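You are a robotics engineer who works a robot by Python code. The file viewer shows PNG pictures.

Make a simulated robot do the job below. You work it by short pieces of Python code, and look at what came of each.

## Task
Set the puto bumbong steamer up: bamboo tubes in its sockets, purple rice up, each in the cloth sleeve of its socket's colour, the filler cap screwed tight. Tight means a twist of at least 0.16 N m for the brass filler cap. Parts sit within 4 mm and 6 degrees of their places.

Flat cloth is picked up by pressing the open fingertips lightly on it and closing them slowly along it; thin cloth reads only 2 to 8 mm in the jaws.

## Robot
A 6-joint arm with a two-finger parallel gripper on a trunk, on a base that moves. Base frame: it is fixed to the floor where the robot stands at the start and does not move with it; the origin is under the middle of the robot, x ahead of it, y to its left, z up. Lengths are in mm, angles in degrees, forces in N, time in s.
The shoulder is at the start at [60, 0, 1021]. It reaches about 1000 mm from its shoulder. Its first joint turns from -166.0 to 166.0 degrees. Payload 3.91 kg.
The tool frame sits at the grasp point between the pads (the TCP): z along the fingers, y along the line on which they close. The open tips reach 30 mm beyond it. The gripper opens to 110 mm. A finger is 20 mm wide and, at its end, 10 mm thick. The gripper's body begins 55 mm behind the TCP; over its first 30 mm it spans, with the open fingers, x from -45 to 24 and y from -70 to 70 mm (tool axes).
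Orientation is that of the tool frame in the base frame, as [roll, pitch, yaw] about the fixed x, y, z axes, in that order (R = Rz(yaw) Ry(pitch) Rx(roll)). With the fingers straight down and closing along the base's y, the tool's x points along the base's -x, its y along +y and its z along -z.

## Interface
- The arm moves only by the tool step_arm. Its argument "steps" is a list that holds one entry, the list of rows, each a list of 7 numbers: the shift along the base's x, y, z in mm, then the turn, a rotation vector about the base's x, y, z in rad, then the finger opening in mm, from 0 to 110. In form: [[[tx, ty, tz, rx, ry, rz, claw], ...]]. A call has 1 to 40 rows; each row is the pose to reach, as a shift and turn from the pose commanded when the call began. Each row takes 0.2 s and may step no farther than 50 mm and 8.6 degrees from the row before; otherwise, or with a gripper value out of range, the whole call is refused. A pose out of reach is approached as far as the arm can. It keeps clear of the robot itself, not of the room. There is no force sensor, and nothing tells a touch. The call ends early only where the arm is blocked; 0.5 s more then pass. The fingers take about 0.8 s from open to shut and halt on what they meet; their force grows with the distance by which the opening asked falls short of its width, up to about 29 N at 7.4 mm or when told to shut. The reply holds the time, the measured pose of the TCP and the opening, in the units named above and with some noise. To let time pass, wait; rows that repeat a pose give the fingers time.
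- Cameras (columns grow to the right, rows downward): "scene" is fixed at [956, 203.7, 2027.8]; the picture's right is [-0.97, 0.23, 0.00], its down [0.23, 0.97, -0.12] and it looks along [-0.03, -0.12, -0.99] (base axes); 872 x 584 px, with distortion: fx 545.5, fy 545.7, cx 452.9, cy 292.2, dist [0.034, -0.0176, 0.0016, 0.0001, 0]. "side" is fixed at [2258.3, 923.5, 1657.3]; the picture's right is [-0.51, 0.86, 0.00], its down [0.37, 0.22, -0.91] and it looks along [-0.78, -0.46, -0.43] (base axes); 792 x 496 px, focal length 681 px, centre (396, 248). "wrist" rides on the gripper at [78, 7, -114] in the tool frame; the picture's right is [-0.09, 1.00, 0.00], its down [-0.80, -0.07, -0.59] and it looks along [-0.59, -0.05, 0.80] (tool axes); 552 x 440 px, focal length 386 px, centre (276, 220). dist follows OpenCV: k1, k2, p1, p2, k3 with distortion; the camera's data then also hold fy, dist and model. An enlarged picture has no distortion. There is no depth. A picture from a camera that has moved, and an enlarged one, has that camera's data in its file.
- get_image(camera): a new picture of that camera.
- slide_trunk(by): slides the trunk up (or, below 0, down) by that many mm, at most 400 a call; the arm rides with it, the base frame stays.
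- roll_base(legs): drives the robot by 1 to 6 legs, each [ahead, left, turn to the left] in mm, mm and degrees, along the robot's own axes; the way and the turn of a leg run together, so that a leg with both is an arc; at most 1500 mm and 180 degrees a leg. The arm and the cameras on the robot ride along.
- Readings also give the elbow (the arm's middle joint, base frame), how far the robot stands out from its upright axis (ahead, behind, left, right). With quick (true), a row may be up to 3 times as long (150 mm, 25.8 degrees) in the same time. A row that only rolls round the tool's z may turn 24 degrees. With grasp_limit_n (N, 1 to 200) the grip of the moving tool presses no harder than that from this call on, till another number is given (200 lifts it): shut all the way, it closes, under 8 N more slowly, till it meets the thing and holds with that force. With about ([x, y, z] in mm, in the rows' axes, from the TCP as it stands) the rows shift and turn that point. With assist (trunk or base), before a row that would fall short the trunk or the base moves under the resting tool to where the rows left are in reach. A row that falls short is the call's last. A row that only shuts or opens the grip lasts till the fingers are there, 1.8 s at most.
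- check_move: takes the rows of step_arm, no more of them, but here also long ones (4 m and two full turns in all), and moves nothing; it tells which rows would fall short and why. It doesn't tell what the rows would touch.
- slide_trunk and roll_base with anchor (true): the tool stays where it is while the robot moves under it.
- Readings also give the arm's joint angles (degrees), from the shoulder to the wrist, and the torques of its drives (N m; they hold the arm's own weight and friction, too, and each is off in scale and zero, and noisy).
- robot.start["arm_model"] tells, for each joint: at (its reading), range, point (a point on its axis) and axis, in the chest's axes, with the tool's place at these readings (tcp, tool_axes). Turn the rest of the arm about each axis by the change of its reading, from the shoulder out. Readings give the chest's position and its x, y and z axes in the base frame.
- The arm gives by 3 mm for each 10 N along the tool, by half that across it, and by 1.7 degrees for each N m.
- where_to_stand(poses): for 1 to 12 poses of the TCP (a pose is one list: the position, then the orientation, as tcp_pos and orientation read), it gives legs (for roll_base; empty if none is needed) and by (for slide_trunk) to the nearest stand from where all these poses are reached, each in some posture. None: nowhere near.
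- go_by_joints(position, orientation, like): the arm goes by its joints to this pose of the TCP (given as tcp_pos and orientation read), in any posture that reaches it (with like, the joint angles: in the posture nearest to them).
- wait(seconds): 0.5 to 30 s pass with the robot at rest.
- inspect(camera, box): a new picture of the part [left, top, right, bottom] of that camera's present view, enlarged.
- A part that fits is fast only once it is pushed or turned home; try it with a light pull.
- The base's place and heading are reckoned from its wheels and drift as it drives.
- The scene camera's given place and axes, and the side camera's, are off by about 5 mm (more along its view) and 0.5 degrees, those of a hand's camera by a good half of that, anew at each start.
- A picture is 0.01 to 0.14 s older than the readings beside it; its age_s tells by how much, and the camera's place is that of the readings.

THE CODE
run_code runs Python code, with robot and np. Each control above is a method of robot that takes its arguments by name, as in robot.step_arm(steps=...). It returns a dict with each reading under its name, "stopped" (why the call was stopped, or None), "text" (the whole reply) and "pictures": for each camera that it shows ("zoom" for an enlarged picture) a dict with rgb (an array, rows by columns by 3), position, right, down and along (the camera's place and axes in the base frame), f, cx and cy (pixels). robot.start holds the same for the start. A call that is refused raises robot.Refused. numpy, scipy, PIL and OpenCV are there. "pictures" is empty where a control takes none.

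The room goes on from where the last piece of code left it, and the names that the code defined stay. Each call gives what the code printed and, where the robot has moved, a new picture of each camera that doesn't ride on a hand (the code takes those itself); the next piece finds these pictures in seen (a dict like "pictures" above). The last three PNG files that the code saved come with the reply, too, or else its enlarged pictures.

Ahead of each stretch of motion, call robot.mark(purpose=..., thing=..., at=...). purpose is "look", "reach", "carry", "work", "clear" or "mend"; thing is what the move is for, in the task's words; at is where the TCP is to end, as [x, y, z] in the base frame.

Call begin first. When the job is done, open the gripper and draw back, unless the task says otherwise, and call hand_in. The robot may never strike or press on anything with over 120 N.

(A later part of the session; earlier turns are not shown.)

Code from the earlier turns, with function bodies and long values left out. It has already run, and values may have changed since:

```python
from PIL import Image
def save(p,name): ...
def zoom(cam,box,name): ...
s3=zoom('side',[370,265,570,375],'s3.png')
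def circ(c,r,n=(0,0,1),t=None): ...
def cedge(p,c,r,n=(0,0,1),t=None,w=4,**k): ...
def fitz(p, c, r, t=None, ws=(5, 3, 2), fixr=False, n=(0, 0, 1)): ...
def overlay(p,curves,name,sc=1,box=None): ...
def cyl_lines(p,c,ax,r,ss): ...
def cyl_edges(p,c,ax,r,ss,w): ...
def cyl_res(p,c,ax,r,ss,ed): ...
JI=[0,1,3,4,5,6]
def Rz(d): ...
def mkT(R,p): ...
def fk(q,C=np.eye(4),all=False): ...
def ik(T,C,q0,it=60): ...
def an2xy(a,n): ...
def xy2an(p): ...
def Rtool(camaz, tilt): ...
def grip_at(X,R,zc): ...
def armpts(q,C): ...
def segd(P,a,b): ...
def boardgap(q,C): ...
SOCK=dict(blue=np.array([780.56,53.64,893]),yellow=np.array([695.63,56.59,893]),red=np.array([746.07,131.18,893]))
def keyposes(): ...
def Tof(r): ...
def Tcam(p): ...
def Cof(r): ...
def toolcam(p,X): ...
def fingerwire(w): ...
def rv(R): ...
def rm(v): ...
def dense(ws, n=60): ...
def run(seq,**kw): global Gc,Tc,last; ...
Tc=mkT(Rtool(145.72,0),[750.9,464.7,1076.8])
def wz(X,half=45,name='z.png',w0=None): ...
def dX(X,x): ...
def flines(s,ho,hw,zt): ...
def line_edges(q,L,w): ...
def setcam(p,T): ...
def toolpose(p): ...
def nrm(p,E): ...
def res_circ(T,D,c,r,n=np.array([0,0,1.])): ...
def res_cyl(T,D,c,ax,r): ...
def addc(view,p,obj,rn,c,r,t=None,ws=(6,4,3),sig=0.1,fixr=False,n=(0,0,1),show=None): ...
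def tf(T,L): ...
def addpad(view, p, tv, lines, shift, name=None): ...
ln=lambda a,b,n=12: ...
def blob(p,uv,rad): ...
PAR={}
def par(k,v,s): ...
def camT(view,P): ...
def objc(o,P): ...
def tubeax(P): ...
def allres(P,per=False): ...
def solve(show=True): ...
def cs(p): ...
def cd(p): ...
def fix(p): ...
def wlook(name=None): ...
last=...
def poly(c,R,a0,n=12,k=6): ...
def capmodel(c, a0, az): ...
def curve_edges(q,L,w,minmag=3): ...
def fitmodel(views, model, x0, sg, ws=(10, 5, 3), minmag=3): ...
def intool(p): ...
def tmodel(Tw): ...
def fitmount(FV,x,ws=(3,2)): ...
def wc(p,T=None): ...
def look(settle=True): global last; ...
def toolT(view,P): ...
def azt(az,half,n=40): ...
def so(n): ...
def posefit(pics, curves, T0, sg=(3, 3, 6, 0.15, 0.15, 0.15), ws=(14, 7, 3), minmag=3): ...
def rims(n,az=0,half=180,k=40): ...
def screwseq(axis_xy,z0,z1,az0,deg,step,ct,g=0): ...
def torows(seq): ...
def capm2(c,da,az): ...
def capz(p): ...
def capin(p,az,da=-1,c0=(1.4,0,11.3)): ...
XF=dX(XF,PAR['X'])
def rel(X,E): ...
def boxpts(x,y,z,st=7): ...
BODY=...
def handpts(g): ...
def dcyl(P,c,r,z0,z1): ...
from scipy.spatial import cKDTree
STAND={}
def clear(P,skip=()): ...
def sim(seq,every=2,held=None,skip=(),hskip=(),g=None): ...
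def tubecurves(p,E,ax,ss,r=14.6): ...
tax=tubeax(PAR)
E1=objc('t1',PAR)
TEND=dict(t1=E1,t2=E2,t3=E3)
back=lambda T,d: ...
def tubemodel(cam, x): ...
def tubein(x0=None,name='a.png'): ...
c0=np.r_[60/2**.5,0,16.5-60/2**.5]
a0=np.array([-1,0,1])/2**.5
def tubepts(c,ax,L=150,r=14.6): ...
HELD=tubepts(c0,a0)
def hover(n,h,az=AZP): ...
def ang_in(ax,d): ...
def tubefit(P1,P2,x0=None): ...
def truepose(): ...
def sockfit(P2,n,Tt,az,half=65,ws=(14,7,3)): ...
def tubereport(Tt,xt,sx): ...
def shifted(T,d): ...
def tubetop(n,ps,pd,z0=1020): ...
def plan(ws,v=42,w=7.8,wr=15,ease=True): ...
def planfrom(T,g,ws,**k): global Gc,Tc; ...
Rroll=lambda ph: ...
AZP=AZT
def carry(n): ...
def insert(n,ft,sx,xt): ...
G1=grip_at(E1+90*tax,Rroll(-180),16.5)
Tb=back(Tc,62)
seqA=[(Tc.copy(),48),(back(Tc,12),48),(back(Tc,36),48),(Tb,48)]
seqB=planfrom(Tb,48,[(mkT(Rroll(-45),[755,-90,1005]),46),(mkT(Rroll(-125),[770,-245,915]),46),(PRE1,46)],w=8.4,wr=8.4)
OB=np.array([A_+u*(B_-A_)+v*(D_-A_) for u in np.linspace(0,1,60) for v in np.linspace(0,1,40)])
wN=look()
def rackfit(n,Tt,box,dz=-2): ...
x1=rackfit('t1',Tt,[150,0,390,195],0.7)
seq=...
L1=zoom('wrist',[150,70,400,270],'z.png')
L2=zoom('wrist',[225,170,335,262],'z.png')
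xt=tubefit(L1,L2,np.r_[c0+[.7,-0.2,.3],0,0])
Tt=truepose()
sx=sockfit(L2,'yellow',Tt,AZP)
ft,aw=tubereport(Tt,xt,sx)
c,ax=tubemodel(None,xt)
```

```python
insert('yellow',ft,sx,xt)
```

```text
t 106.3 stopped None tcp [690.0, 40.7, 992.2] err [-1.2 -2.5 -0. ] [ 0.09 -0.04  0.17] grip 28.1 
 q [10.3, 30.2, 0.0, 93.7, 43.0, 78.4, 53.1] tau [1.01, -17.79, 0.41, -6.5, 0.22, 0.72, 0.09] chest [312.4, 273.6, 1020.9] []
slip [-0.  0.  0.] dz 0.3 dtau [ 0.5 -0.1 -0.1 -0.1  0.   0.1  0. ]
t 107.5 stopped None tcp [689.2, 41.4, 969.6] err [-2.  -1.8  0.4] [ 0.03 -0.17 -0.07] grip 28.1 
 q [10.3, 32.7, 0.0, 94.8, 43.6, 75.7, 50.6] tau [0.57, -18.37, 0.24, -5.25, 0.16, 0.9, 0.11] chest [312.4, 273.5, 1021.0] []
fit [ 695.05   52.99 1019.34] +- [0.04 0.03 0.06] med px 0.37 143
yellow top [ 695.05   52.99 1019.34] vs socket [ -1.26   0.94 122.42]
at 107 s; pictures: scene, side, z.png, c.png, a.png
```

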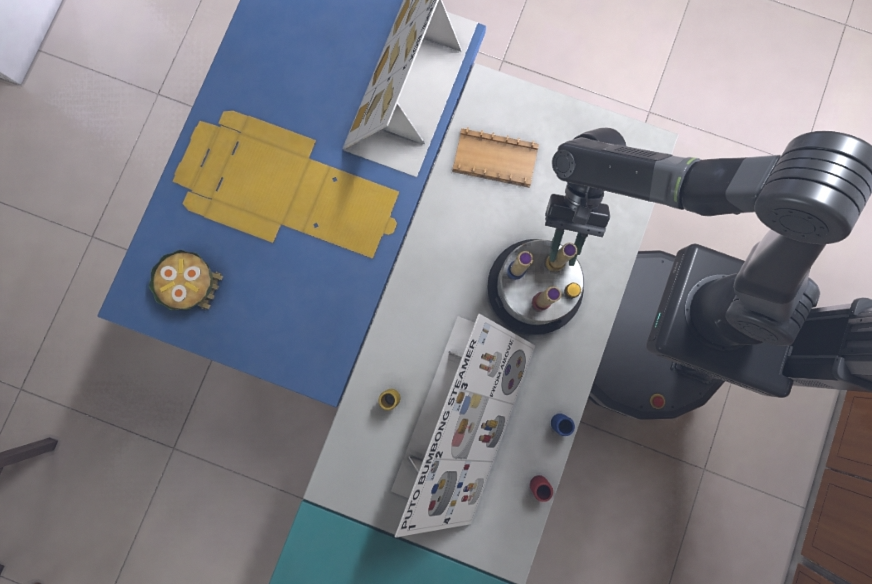

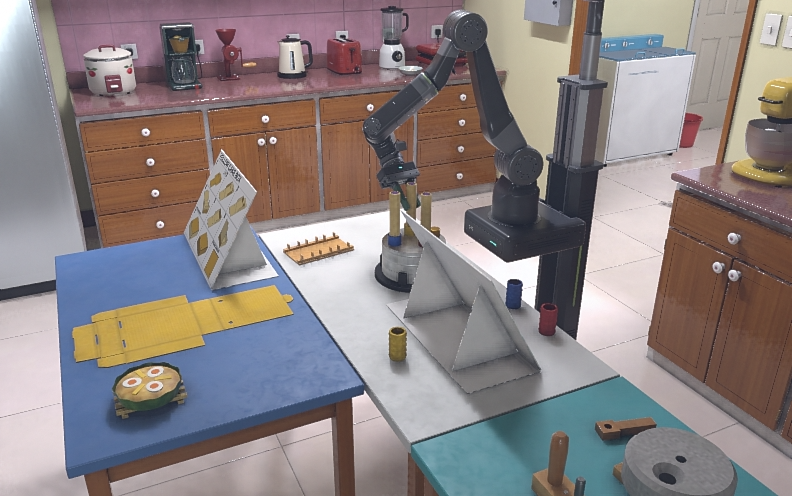

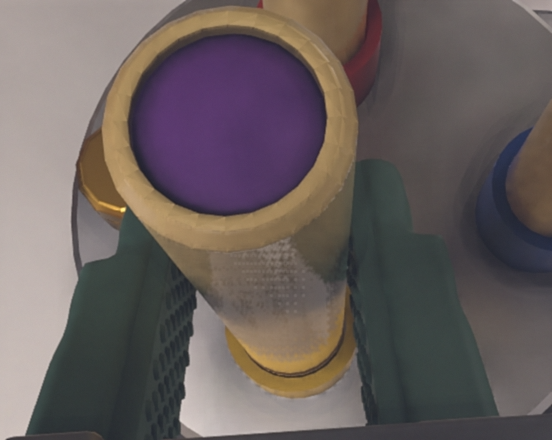

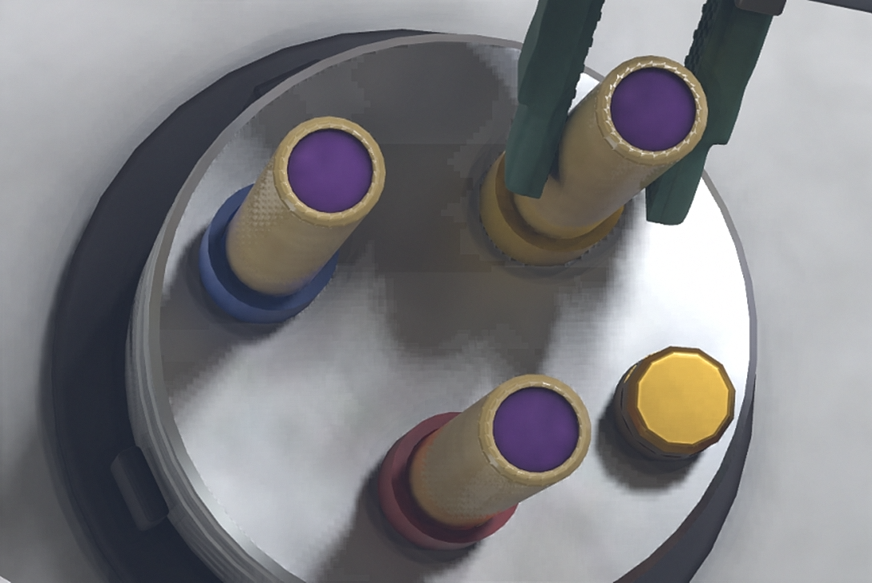

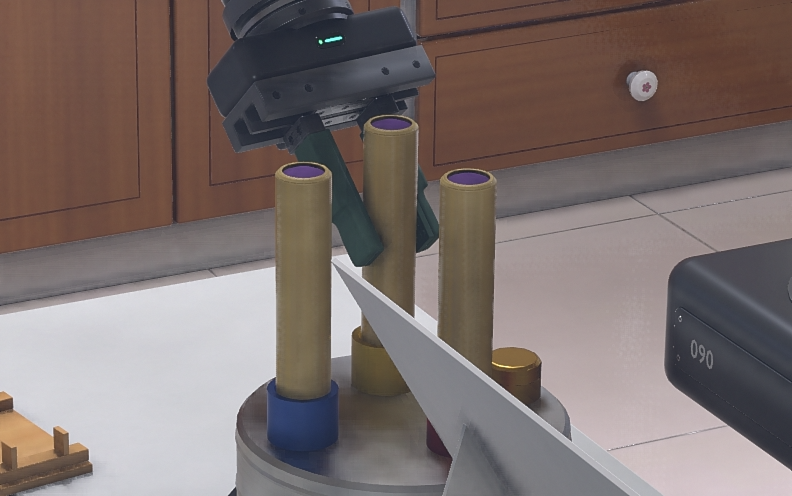

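```python
STAND['yellow']=1
TAU=18;ZC=19;DS=12
def sgrip(top,az):return grip_at(np.array(top)-[0,0,DS],Rtool(az,TAU),ZC)
C=Cof(last)
for n in SOCK:
    for az in (70,86,100):
        T=sgrip(so(n)+[0,0,69],az);q,e=ik(T,C,[0,40,0,90,20,60,60])
        print(n,az,q[JI].round(),'body',clear(tf(T,BODY),('tube_'+n,)),clear(tf(T,BODY)),'fing',clear(tf(T,handpts(56)),('tube_'+n,'so_'+n)))
for n in SOCK:
    for az in (56,86,116):
      for dz in ((0,100) if n=='yellow' else (0,)):
        C2=shifted(C,[0,0,dz]);T=sgrip(objc('sl_'+n,PAR),az);q,e=ik(T,C2,[-40,50,0,70,20,50,90])
        print('pick',n,az,dz,q[JI].round(),round(e,1),boardgap(q,C2),'body',clear(tf(T,BODY)),'fing',clear(tf(T,handpts(58)),('sl_'+n,)))
ps=zoom('scene',[490,225,600,320],'c.png')
qq=cd(s3);cur=[]
for n in SOCK:
    t=objc('sl_'+n,PAR);cur+=[circ(t,15.27),circ(t-[0,0,70],19.5)]+cyl_lines(qq,t,[0,0,-1.],21,np.linspace(0,70,20))
overlay(qq,cur,'a.png',3,(510,70,792,330))
```

```text
blue 70 [-9. 33. 87. 20. 63. 75.] body ('tube_yellow', 5) ('tube_yellow', 5) fing ('tube_yellow', 22)
blue 86 [-10.  35.  84.  18.  69.  62.] body ('tube_yellow', 12) ('tube_blue', 6) fing ('tube_yellow', 26)
blue 100 [-11.  36.  82.  16.  73.  50.] body ('tube_yellow', 17) ('tube_blue', 6) fing ('tube_yellow', 26)
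yellow 70 [-4. 25. 99. 20. 60. 69.] body ('tube_blue', 20) ('tube_yellow', 6) fing ('tube_blue', 27)
yellow 86 [-5. 27. 97. 18. 65. 56.] body ('tube_blue', 13) ('tube_yellow', 6) fing ('tube_blue', 26)
yellow 100 [-6. 29. 95. 15. 68. 45.] body ('tube_blue', 8) ('tube_yellow', 6) fing ('tube_blue', 24)
red 70 [-17.  26.  98.  21.  57.  81.] body ('tube_blue', 1) ('tube_blue', 1) fing ('tube_blue', 17)
red 86 [-17.  28.  96.  20.  62.  67.] body ('tube_blue', 10) ('tube_red', 6) fing ('tube_blue', 27)
red 100 [-18.  29.  93.  17.  66.  55.] body ('tube_blue', -1) ('tube_blue', -1) fing ('tube_yellow', 22)
pick blue 56 0 [-59.  41. 107.  29.  19. 122.] 0.0 [266, 227, 130] body ('sl_blue', 55) fing ('table', 43)
pick blue 86 0 [-55.  42. 102.  32.  32.  88.] 0.0 [233, 197, 127] body ('sl_blue', 55) fing ('table', 43)
pick blue 116 0 [-55.  45.  96.  26.  44.  64.] 0.0 [215, 176, 125] body ('sl_blue', 55) fing ('table', 43)
pick yellow 56 0 [-36.  71.  36.  16.  63. 119.] 0.0 [54, 89, 118] body ('sl_yellow', 55) fing ('table', 43)
pick yellow 56 100 [-36.  80.  34.  17.  56. 117.] 0.0 [64, 91, 118] body ('sl_yellow', 55) fing ('table', 43)
pick yellow 86 0 [-35.  77.  24.  18.  79.  91.] 0.0 [52, 123, 149] body ('sl_yellow', 55) fing ('table', 43)
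pick yellow 86 100 [-35.  86.  21.  19.  73.  89.] 0.0 [67, 125, 149] body ('sl_yellow', 55) fing ('table', 43)
pick yellow 116 0 [-35.  85.   6.  16.  97.  66.] 0.0 [27, 143, 169] body ('sl_yellow', 55) fing ('table', 43)
pick yellow 116 100 [-35.  95.   1.  16.  92.  65.] 0.0 [42, 144, 169] body ('sl_yellow', 55) fing ('table', 43)
pick red 56 0 [-69.  49.  89.  15.  26. 146.] 0.0 [282, 229, 132] body ('sl_red', 55) fing ('table', 43)
pick red 86 0 [-65.  51.  83.  24.  39. 107.] 0.0 [250, 199, 129] body ('sl_red', 55) fing ('table', 43)
pick red 116 0 [-64.  53.  76.  23.  52.  79.] 0.0 [228, 178, 128] body ('sl_red', 55) fing ('table', 43)
at 107 s; pictures: c.png, a.png
```

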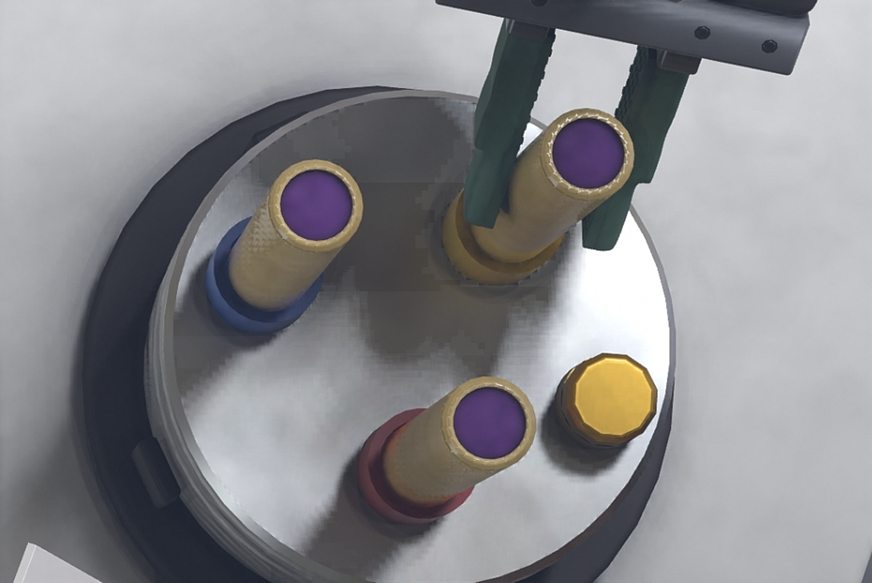

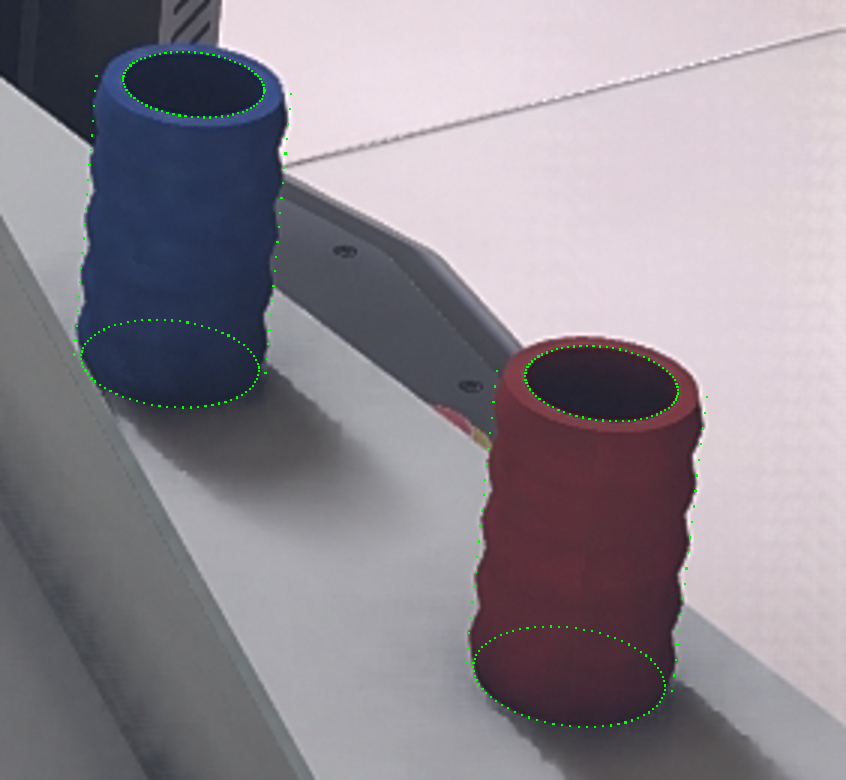

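```python
AZS=86
Tb=back(Tc,62)
seqA=[(Tc.copy(),50),(back(Tc,12),50),(back(Tc,36),50),(Tb,52)]
GB=sgrip(objc('sl_blue',PAR),AZS);PREB=shifted(GB,[0,0,45])
seqB=planfrom(Tb,52,[(mkT(Rtool(69,38),[660,20,1066]),56),(mkT(Rtool(77,28),[668,170,1062]),58),(mkT(Rtool(84,20),[735,350,960]),60),(PREB,60)])
q=sim(seqA+seqB+[(GB,58)],1,skip=('sl_blue',))
```

```text
0 [691.  43. 969.] 50 [10. 33. 95. 44. 75. 51.] dq 0 e 0.0 arm-board [317, 317] body ('tube_yellow', 18) fing ('tube_yellow', 9) held 
1 [687.  36. 978.] 50 [11. 32. 94. 43. 77. 51.] dq 2 e 0.0 arm-board [328, 328] body ('tube_yellow', 29) fing ('tube_yellow', 9) held 
2 [680.  20. 995.] 50 [13. 31. 92. 42. 80. 52.] dq 3 e 0.0 arm-board [350, 350] body ('tube_yellow', 52) fing ('tube_yellow', 11) held 
3 [ 672.    4. 1013.] 52 [15. 30. 90. 41. 84. 53.] dq 4 e 0.0 arm-board [374, 374] body ('tube_yellow', 78) fing ('tube_yellow', 21) held 
4 [ 668.    6. 1033.] 53 [14. 27. 89. 39. 85. 55.] dq 3 e 0.0 arm-board [380, 380] body ('tube_yellow', 90) fing ('tube_yellow', 18) held 
5 [ 660.   19. 1066.] 56 [11. 22. 89. 34. 87. 58.] dq 6 e 0.0 arm-board [385, 385] body ('tube_yellow', 108) fing ('tube_yellow', 23) held 
6 [ 661.   59. 1065.] 57 [ 5. 18. 94. 32. 83. 61.] dq 6 e 0.0 arm-board [358, 358] body ('tube_yellow', 86) fing ('tube_yellow', 14) held 
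7 [ 663.  100. 1065.] 57 [-1. 14. 98. 31. 80. 64.] dq 6 e 0.0 arm-board [340, 340] body ('tube_yellow', 72) fing ('tube_yellow', 32) held 
8 [ 666.  140. 1063.] 58 [ -9.  11. 101.  30.  76.  69.] dq 7 e 0.0 arm-board [329, 329] body ('tube_yellow', 71) fing ('tube_red', 31) held 
9 [ 669.  180. 1061.] 58 [-17.   9. 103.  29.  73.  75.] dq 8 e 0.0 arm-board [325, 324] body ('tube_red', 79) fing ('tube_red', 47) held 
10 [ 678.  219. 1052.] 58 [-25.   9. 105.  28.  68.  81.] dq 8 e 0.0 arm-board [320, 310] body ('tube_red', 74) fing ('tube_red', 69) held 
11 [ 691.  254. 1036.] 59 [-32.  10. 106.  27.  63.  86.] dq 7 e 0.0 arm-board [314, 293] body ('tube_red', 80) fing ('tube_red', 92) held 
12 [ 705.  286. 1016.] 59 [-39.  14. 106.  27.  58.  89.] dq 6 e 0.0 arm-board [307, 276] body ('tube_red', 90) fing ('tube_red', 114) held 
13 [719. 316. 993.] 60 [-44.  18. 105.  26.  53.  92.] dq 6 e 0.0 arm-board [301, 263] body ('tube_red', 107) fing ('tube_red', 140) held 
14 [732. 344. 967.] 60 [-49.  23. 104.  26.  48.  95.] dq 5 e 0.0 arm-board [294, 253] body ('tube_red', 127) fing ('board', 140) held 
15 [743. 367. 935.] 60 [-52.  28. 103.  26.  44.  96.] dq 5 e 0.0 arm-board [284, 243] body ('board', 132) fing ('board', 128) held 
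16 [751. 384. 900.] 60 [-55.  33. 102.  27.  39.  95.] dq 6 e 0.0 arm-board [269, 228] body ('board', 117) fing ('table', 107) held 
17 [755. 391. 881.] 60 [-56.  36. 102.  27.  37.  94.] dq 3 e 0.0 arm-board [261, 220] body ('sl_blue', 98) fing ('table', 88) held 
18 [755. 391. 836.] 58 [-55.  42. 102.  32.  32.  88.] dq 6 e 0.0 arm-board [233, 197] body ('sl_blue', 55) fing ('table', 43) held
at 107 s; pictures: none, as the robot has not moved
```

```python
seqB=planfrom(Tb,52,[(mkT(Rtool(69,38),[650,18,1078]),56),(mkT(Rtool(77,28),[660,170,1070]),58),(mkT(Rtool(84,20),[735,350,960]),60),(PREB,60)])
print([clear(tf(T,handpts(g)))[1] for T,g in seqB])
robot.mark(purpose='clear',thing='bamboo tube',at=Tb[:3,3].round().tolist())
r=run(seqA)
robot.mark(purpose='reach',thing='blue cloth sleeve',at=GB[:3,3].round().tolist())
r=run(seqB);wP=look();Tt=truepose()
def sleevefit(n,Tt,w0):
    t=objc('sl_'+n,PAR);q=wc(wz(t,62,'z.png',w0),Tt)
    m=lambda x,i:[circ(x,15.27)]
    x=fitmodel([q],m,t,[4,4,4],ws=(14,7,3));overlay(q,m(x,0)+[circ(x,19.45),circ(x-[0,0,70],19.45)],'a.png',2);print(n,x.round(2),'vs expected',(x-t).round(2));return x
xs=sleevefit('blue',Tt,wP)
ps=zoom('scene',[490,225,600,320],'c.png');pd=zoom('side',[365,160,460,255],'b.png');TOP={n:tubetop(n,ps,pd,1019) for n in SOCK}
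```

```text
[19, 32, 26, 26, 44, 46, 62, 80, 100, 120, 141, 107, 73, 37, 21]
t 109.3 stopped None tcp [670.3, 1.8, 1012.4] err [-1.9 -1.9 -0.7] [0.06 0.13 0.11] grip 52.1 
 q [15.5, 30.1, 0.0, 89.8, 40.4, 84.2, 52.5] tau [0.26, -17.95, 0.15, -6.52, 0.11, 0.57, 0.07] chest [312.3, 273.5, 1020.9] []
t 113.2 stopped None tcp [754.0, 391.3, 879.7] err [-1.   0.2 -1.3] [ 0.13  0.37 -0.28] grip 59.8 
 q [-55.4, 36.2, 0.0, 102.1, 27.8, 37.3, 93.8] tau [0.77, -19.03, 0.35, -4.65, -0.23, 0.09, 0.08] chest [314.1, 274.5, 1021.0] []
cam-tool vs cmd [-0.8  0.8 -1.9] [-0.01  0.38 -0.38] read vs cmd [-1.   0.2 -1.2] [ 0.13  0.37 -0.28] grip 59.8
fit [756.56 396.47 831.41] +- [0.01 0.02 0.11] med px 0.17 75
blue [756.56 396.47 831.41] vs expected [ 1.12 -0.47  1.47]
fit [ 780.01   49.01 1018.86] +- [0.04 0.03 0.06] med px 0.3 147
blue top [ 780.01   49.01 1018.86] vs socket [ -1.12   0.08 121.94]
fit [ 695.27   52.26 1018.85] +- [0.05 0.04 0.06] med px 0.37 147
yellow top [ 695.27   52.26 1018.85] vs socket [ -1.03   0.21 121.93]
fit [ 745.43  126.48 1018.82] +- [0.03 0.03 0.06] med px 0.28 147
red top [ 745.43  126.48 1018.82] vs socket [ -1.31  -0.04 121.9 ]
at 114 s; pictures: scene, side, a.png, c.png, b.png
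```

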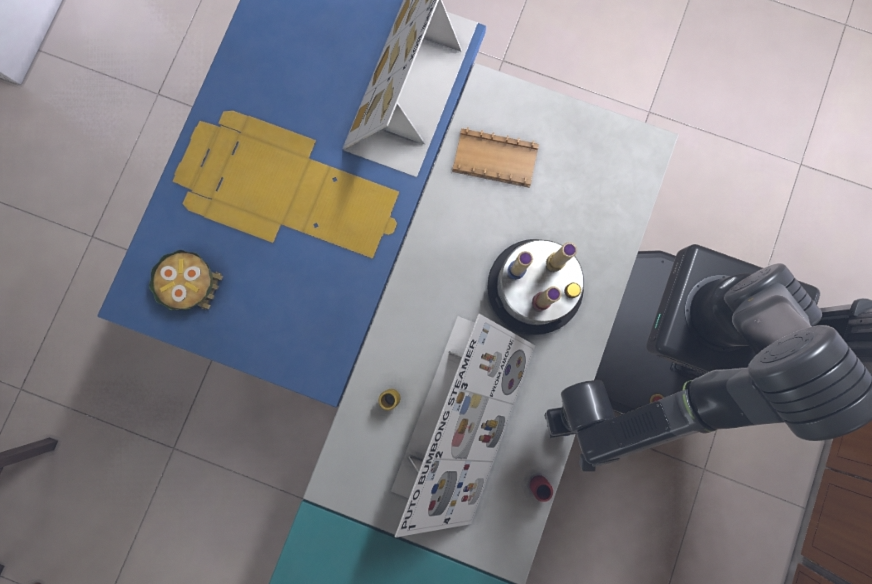

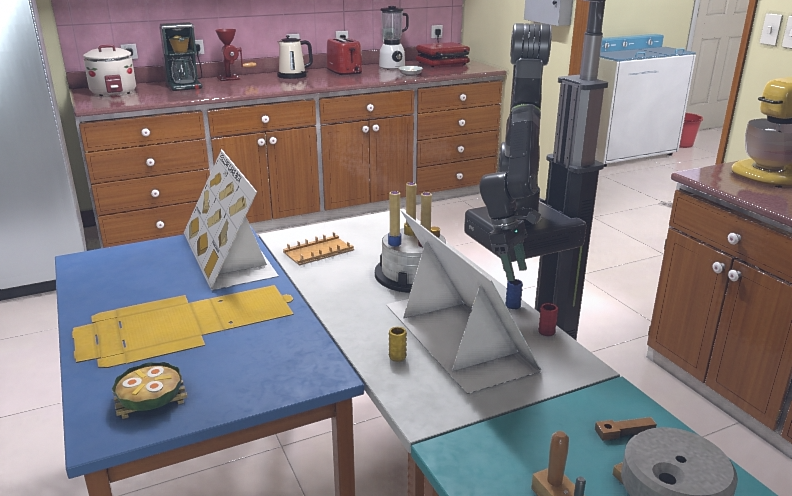

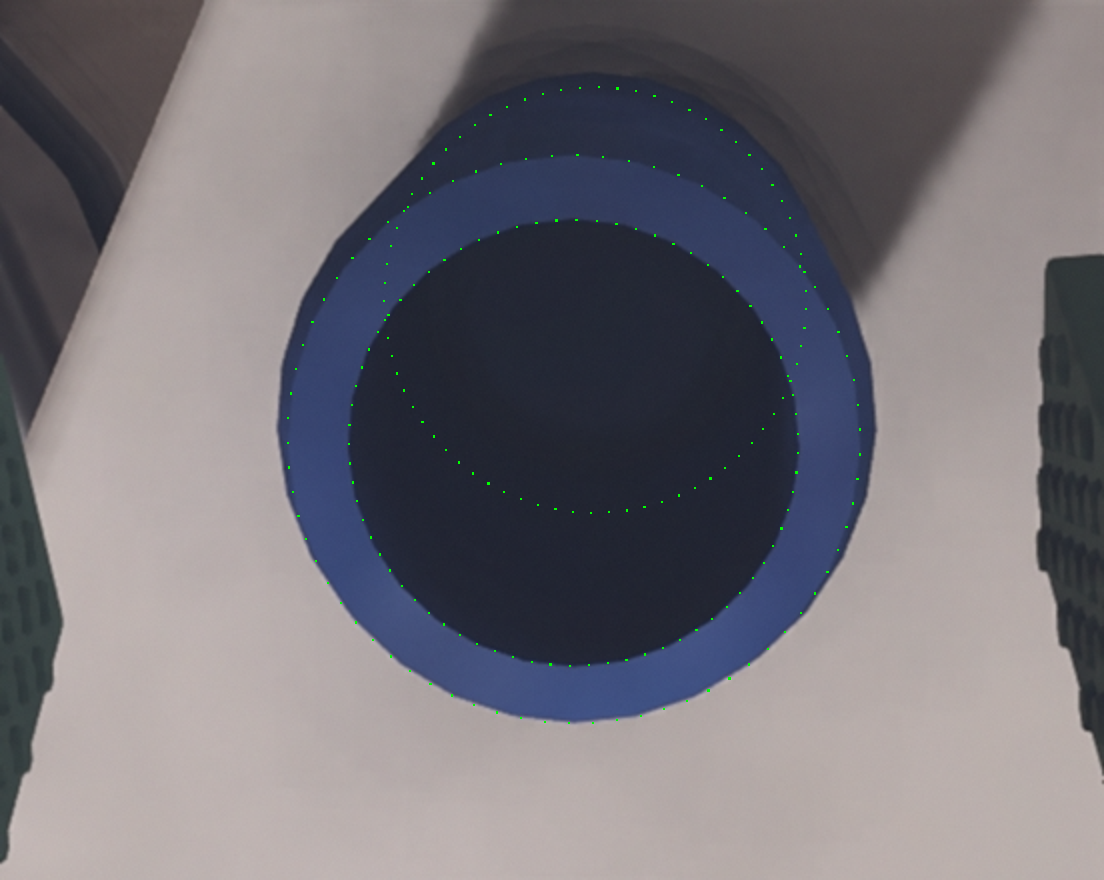

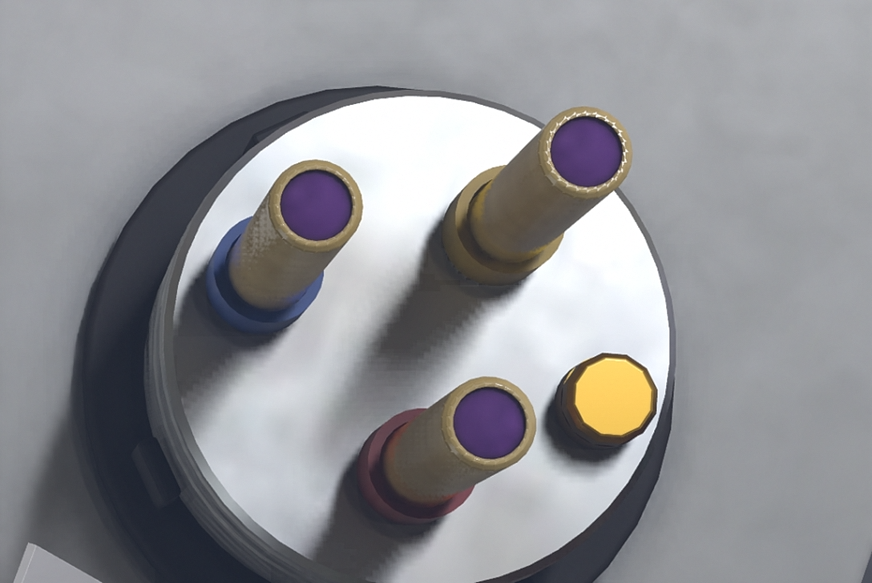

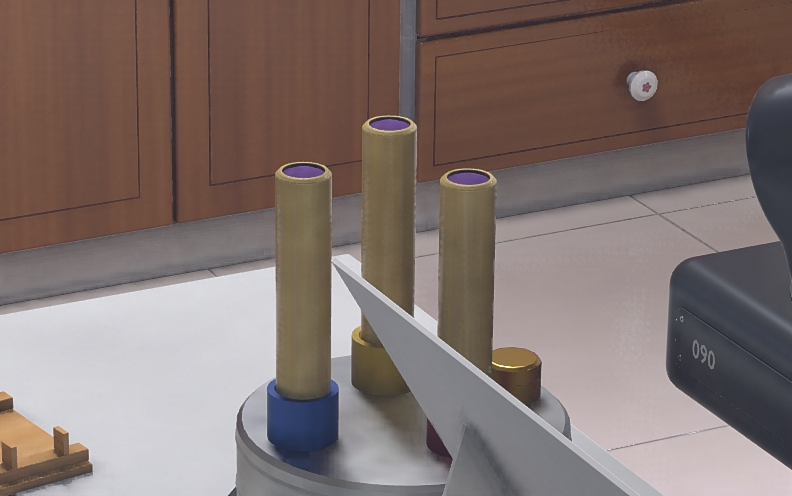

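```python
def sgrab(n,xs,Tt,az):
    Gt=sgrip(xs,az);G=mkT(Tc[:3,:3]@Tt[:3,:3].T@Gt[:3,:3],Gt[:3,3])
    robot.mark(purpose='reach',thing=n+' cloth sleeve',at=G[:3,3].round().tolist())
    run([(shifted(G,[0,0,28]),58),(shifted(G,[0,0,10]),55),(shifted(G,[0,0,2]),54),(G,54),(G,0)],grasp_limit_n=16);look(False)
    P=setcam(zoom('wrist',[170,70,380,240],'z.png'),XF)
    x=fitmodel([P],lambda x,i:[circ(x,15.27,sa0)],sc0,[3,3,3],ws=(10,5,3));print('top in tool',x.round(2),'vs plan',(x-sc0).round(2));overlay(P,[circ(x,15.27,sa0),circ(x+70*sa0,15.27,sa0)],'a.png',2);return x
sa0=np.array([-np.sin(np.radians(TAU)),0,np.cos(np.radians(TAU))]);sc0=np.array([0,0,ZC])-DS*sa0
SHELD=tubepts(sc0,sa0,70,21)
xh=sgrab('blue',xs,Tt,AZS);ONTABLE=['yellow','red']
def shover(n,h):return sgrip(TOP[n]+[0,0,70+h],AZS)
Hb=shover('blue',9)
seq=plan([(shifted(Tc,[0,0,45]),0),(mkT(Rtool(AZS,TAU),[742,300,1030]),0),(mkT(Rtool(AZS,TAU),[755,170,1122]),0),(shifted(Hb,[-5,25,15]),0),(Hb,0)])
q=sim(seq,1,SHELD,g=41)
```

```text
t 115.9 stopped None tcp [753.5, 390.4, 837.9] err [-2.6 -0.2  0.4] [-0.27  0.01  0.05] grip 40.1 
 q [-55.1, 41.8, 0.0, 102.4, 31.5, 31.7, 88.1] tau [0.62, -19.79, 0.46, -3.14, -0.06, 0.13, 0.07] chest [314.2, 274.5, 1021.1] []
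cam-tool vs cmd [-1.4  0.5  0.2] [-0.2   0.07 -0.16] read vs cmd [-2.6 -0.2  0.4] [-0.27  0.01  0.05] grip 40.1
fit [4.38 0.   9.29] +- [0.06 0.02 0.1 ] med px 0.14 57
top in tool [4.38 0.   9.29] vs plan [0.67 0.   1.7 ]
0 [756. 391. 858.] 0 [-55.  39. 102.  30.  34.  90.] dq 2 e 0.0 arm-board [246, 208] body ('board', 96) fing ('table', 65) held ('table', 20)
1 [756. 389. 897.] 0 [-55.  34. 102.  26.  39.  95.] dq 5 e 0.0 arm-board [269, 227] body ('board', 116) fing ('table', 105) held ('table', 60)
2 [753. 376. 935.] 0 [-54.  29. 102.  24.  44.  97.] dq 5 e 0.0 arm-board [285, 242] body ('board', 130) fing ('board', 133) held ('table', 98)
3 [748. 354. 968.] 0 [-51.  24. 102.  22.  50.  97.] dq 5 e 0.0 arm-board [294, 251] body ('board', 140) fing ('board', 142) held ('board', 126)
4 [744. 329. 999.] 0 [-48.  20. 101.  21.  55.  96.] dq 6 e 0.0 arm-board [302, 260] body ('tube_red', 125) fing ('board', 147) held ('board', 132)
5 [ 742.  302. 1028.] 0 [-44.  17.  99.  20.  61.  94.] dq 6 e 0.0 arm-board [310, 270] body ('tube_red', 109) fing ('tube_red', 143) held ('board', 135)
6 [ 743.  274. 1057.] 0 [-39.  15.  96.  19.  67.  92.] dq 6 e 0.0 arm-board [319, 283] body ('tube_red', 103) fing ('tube_red', 126) held ('tube_red', 118)
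7 [ 746.  246. 1085.] 0 [-35.  14.  93.  19.  73.  89.] dq 6 e 0.0 arm-board [329, 298] body ('tube_red', 111) fing ('tube_red', 109) held ('tube_red', 89)
8 [ 749.  213. 1109.] 0 [-30.  13.  89.  18.  78.  86.] dq 5 e 0.0 arm-board [337, 313] body ('tube_red', 126) fing ('tube_red', 92) held ('tube_red', 58)
9 [ 754.  176. 1122.] 0 [-25.  15.  86.  18.  82.  82.] dq 5 e 0.0 arm-board [338, 323] body ('tube_red', 139) fing ('tube_red', 79) held ('tube_red', 32)
10 [ 761.  137. 1122.] 0 [-20.  17.  83.  18.  84.  77.] dq 5 e 0.0 arm-board [331, 325] body ('tube_blue', 139) fing ('tube_red', 69) held ('tube_red', 25)
11 [ 769.   98. 1121.] 0 [-15.  20.  79.  17.  86.  73.] dq 5 e 0.0 arm-board [328, 327] body ('tube_blue', 138) fing ('tube_red', 69) held ('tube_red', 24)
12 [ 776.   59. 1116.] 0 [-11.  24.  75.  17.  87.  69.] dq 4 e 0.0 arm-board [327, 327] body ('tube_blue', 138) fing ('tube_blue', 63) held ('tube_blue', 19)
13 [ 780.   43. 1104.] 0 [-9. 26. 75. 17. 87. 67.] dq 2 e 0.0 arm-board [319, 319] body ('tube_blue', 131) fing ('tube_blue', 52) held ('tube_blue', 9)
at 116 s; pictures: scene, side, w.png, z.png, a.png
```

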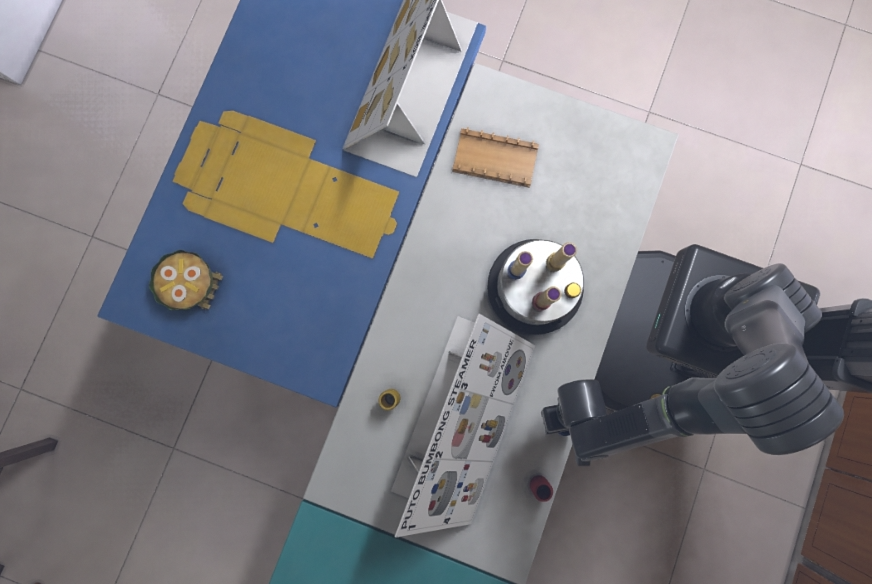

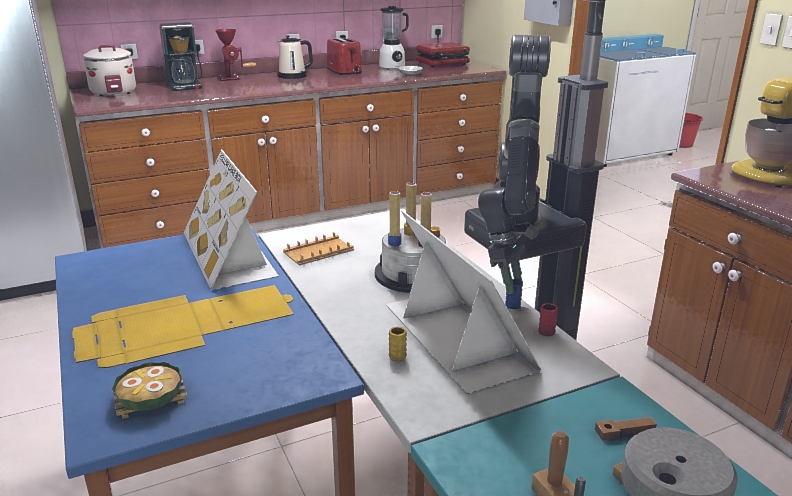

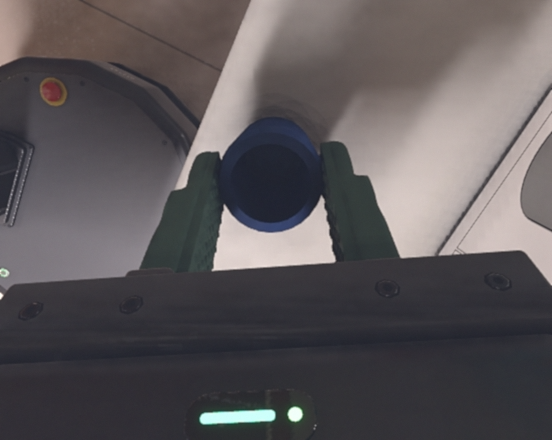

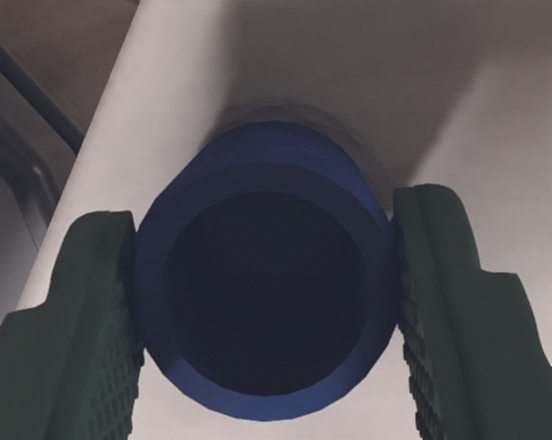

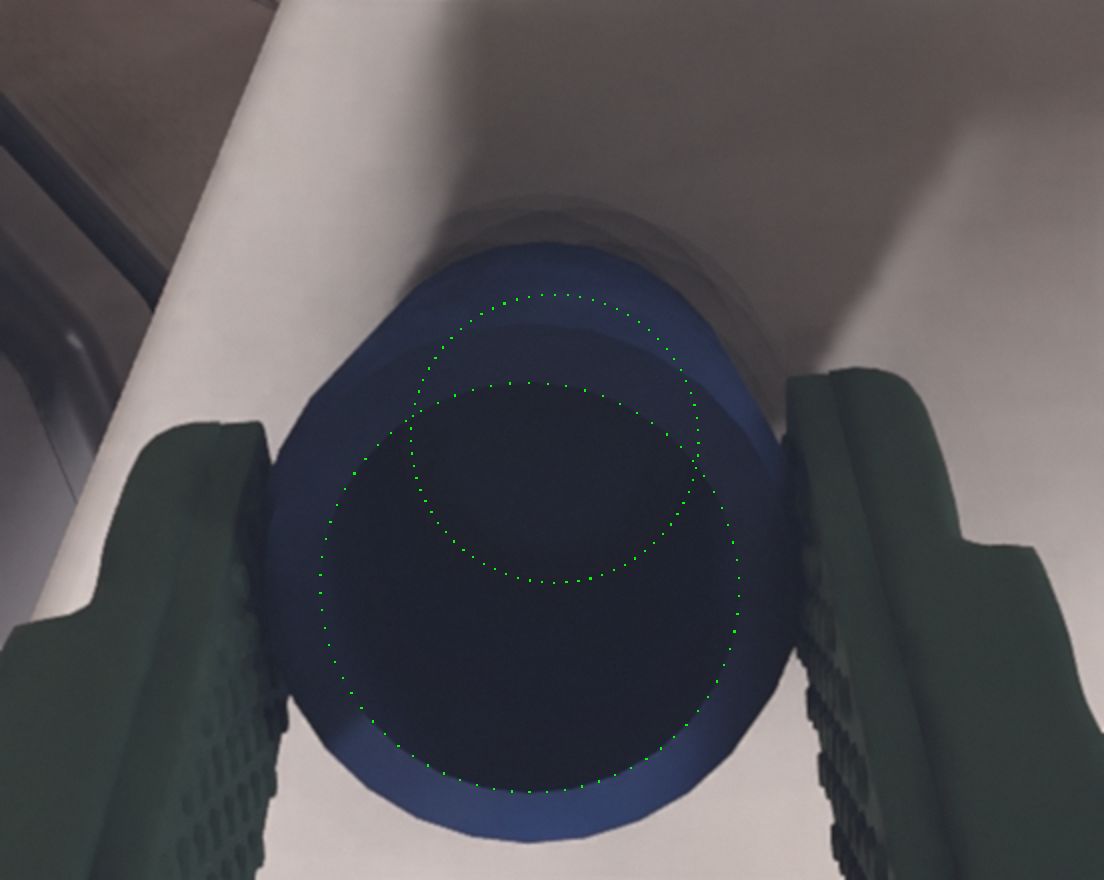

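```python
Hb=shifted(shover('blue',10),-Rtool(AZS,TAU)@(xh-sc0))
seq=plan([(shifted(Tc,[0,0,45]),0),(mkT(Rtool(AZS,TAU),[742,300,1030]),0),(mkT(Rtool(AZS,TAU),[755,170,1124]),0),(shifted(Hb,[-5,25,14]),0),(Hb,0)])
robot.mark(purpose='carry',thing='blue cloth sleeve',at=sgrip(so('blue')+[0,0,70],AZS)[:3,3].round().tolist())
r=run(seq);wQ=look();Tt=truepose()
Q1=zoom('wrist',[170,70,380,240],'z.png');Q2=zoom('wrist',[222,108,328,192],'z.png')
overlay(wc(Q2,Tt),[circ(TOP['blue'],11.08),tf(Tt,circ(xh+70*sa0,15.27,sa0))],'a.png',2)
pd=zoom('side',[365,140,440,215],'b.png');ps=zoom('scene',[485,225,575,300],'c.png')
```

```text
t 119.7 stopped None tcp [779.4, 42.1, 1106.6] err [-0.1  0.1  0.3] [-0.19  0.11  0.33] grip 40.1 
 q [-9.6, 25.5, 0.0, 74.3, 16.6, 87.0, 67.1] tau [0.56, -18.02, 0.54, -8.55, -0.46, 0.14, 0.13] chest [314.0, 273.1, 1021.3] []
cam-tool vs cmd [-1.1  1.9  0.4] [-0.17  0.07  0.24] read vs cmd [-0.1  0.1  0.2] [-0.19  0.11  0.33] grip 40.1
at 120 s; pictures: scene, side, a.png, b.png, c.png
```

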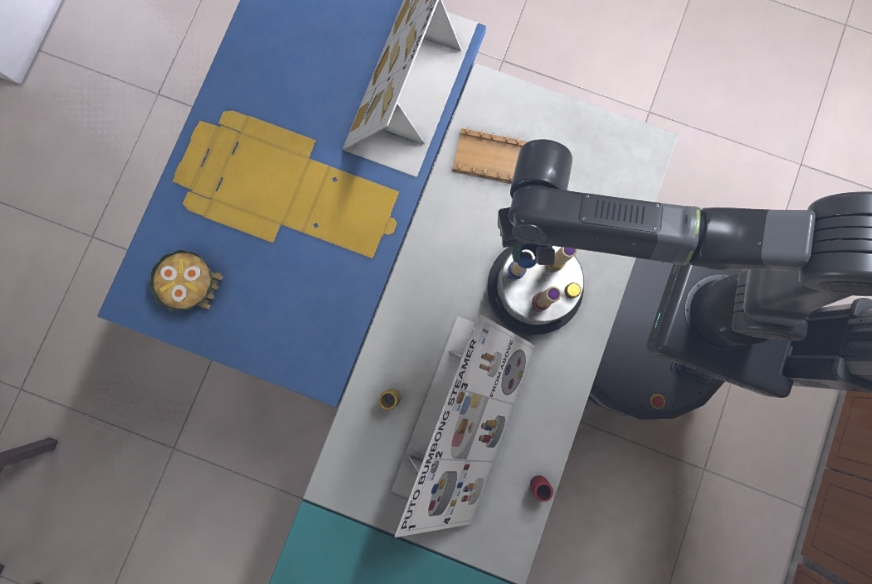

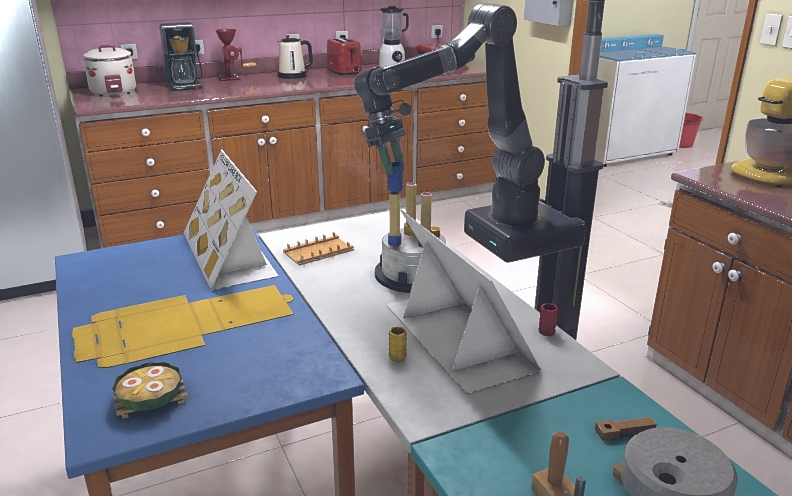

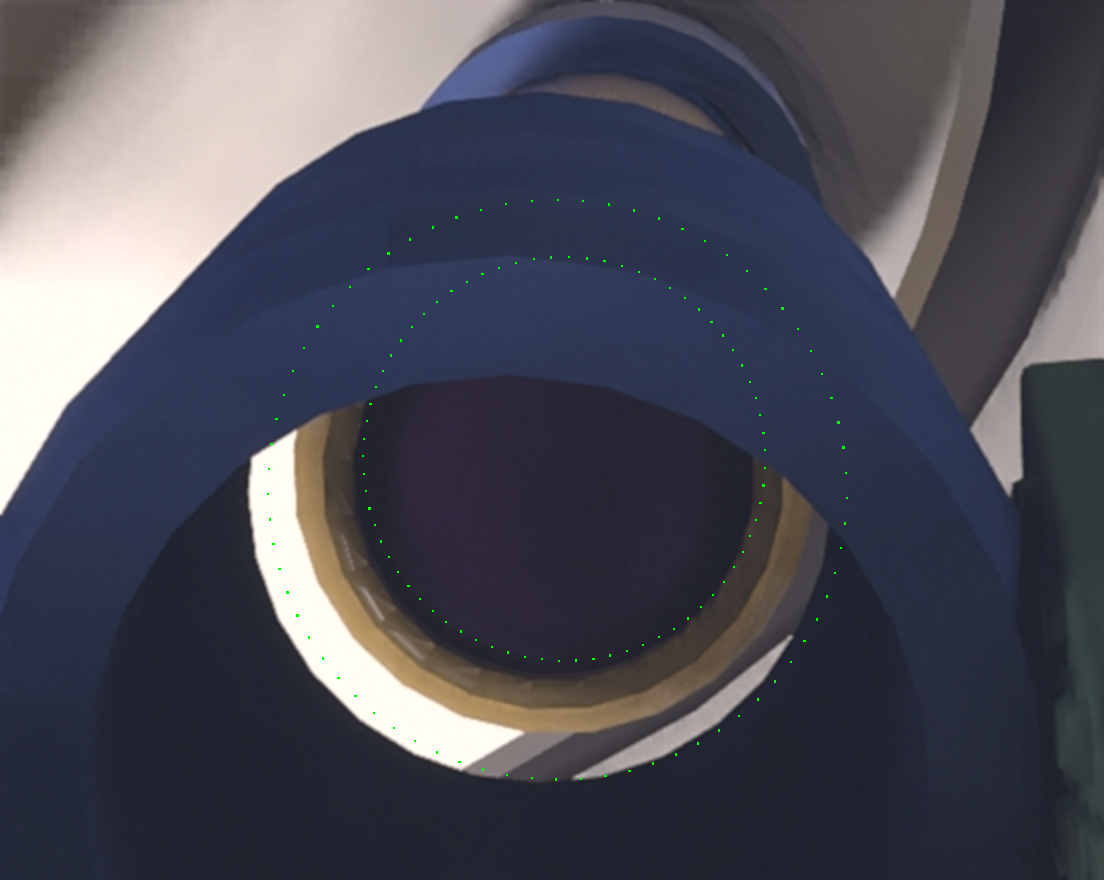

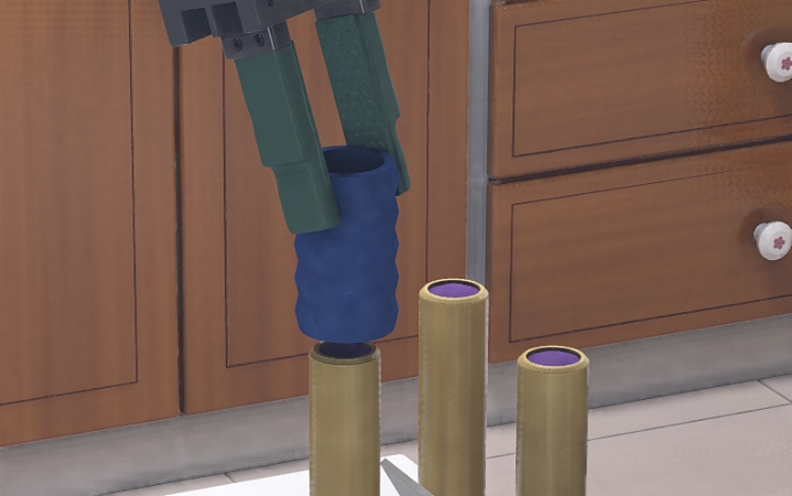

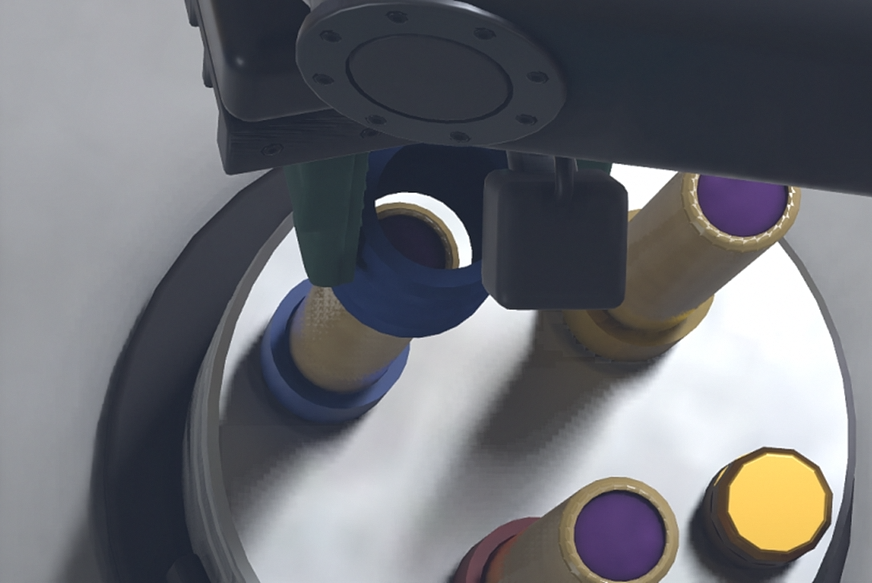

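```python
def slaxis(x):return rm(np.radians([0,x[3],0]))@rm(np.radians(x[4])*np.array([sa0[2],0,-sa0[0]]))@sa0
def through(n,Q1,Q2,Tt,xh,x0=None):
    V=[setcam(Q1,XF),setcam(Q2,XF)]
    def m(x,i):
        ax=slaxis(x)
        if i==0:return [circ(x[:3],15.27,ax)]
        t0=ang_in(ax,[-1,0,0]);return [circ(x[:3]+70*ax,15.27,ax,t0+np.radians(np.linspace(-80,80,40)))]
    x=fitmodel(V,m,np.r_[xh,0,0] if x0 is None else x0,[2,2,2,1.5,1.5],ws=(11,6,3),minmag=2)
    q=wc(Q2,Tt);far=lambda h,k:azt(AZS+180+13,h,k)
    m2=lambda y,i:[circ(y,11.08,t=far(85,30)),circ(y-[0,0,2],14.55,t=far(80,30))]
    y=fitmodel([q],m2,TOP[n],[3,3,.7],ws=(9,5,3),minmag=2)
    ax=slaxis(x);ft=tf(Tt,x[:3]+70*ax);aw=Tt[:3,:3]@ax
    overlay(q,m2(y,0)+[tf(Tt,L) for L in m(x,1)+m(x,0)],'a.png',2)
    print('sleeve foot',ft.round(2),'tube top',y.round(2),'foot-top',(ft-y).round(2),'axis',aw.round(4),'tilt',np.degrees(np.arccos(-aw[2])).round(2));return x,ft,y,aw
xs5,ft,ty,aw=through('blue',Q1,Q2,Tt,xh)
overlay(cd(pd),[circ(ft-ty+TOP['blue'],19.45),circ(ft-ty+TOP['blue']-70*aw,15.27),circ(TOP['blue'],11.08)],'b.png',3,(270,130,430,400))
```

```text
fit [ 4.41  0.03  9.26 -0.07  0.76] +- [0.06 0.02 0.09 0.02 0.02] med px 0.19 102
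fit [ 779.2    47.97 1018.63] +- [0.03 0.11 0.48] med px 0.47 58
sleeve foot [ 778.96   48.76 1028.88] tube top [ 779.2    47.97 1018.63] foot-top [-0.24  0.79 10.25] axis [-0.0148 -0.0035 -0.9999] tilt 0.87
at 120 s; pictures: a.png, b.png
```

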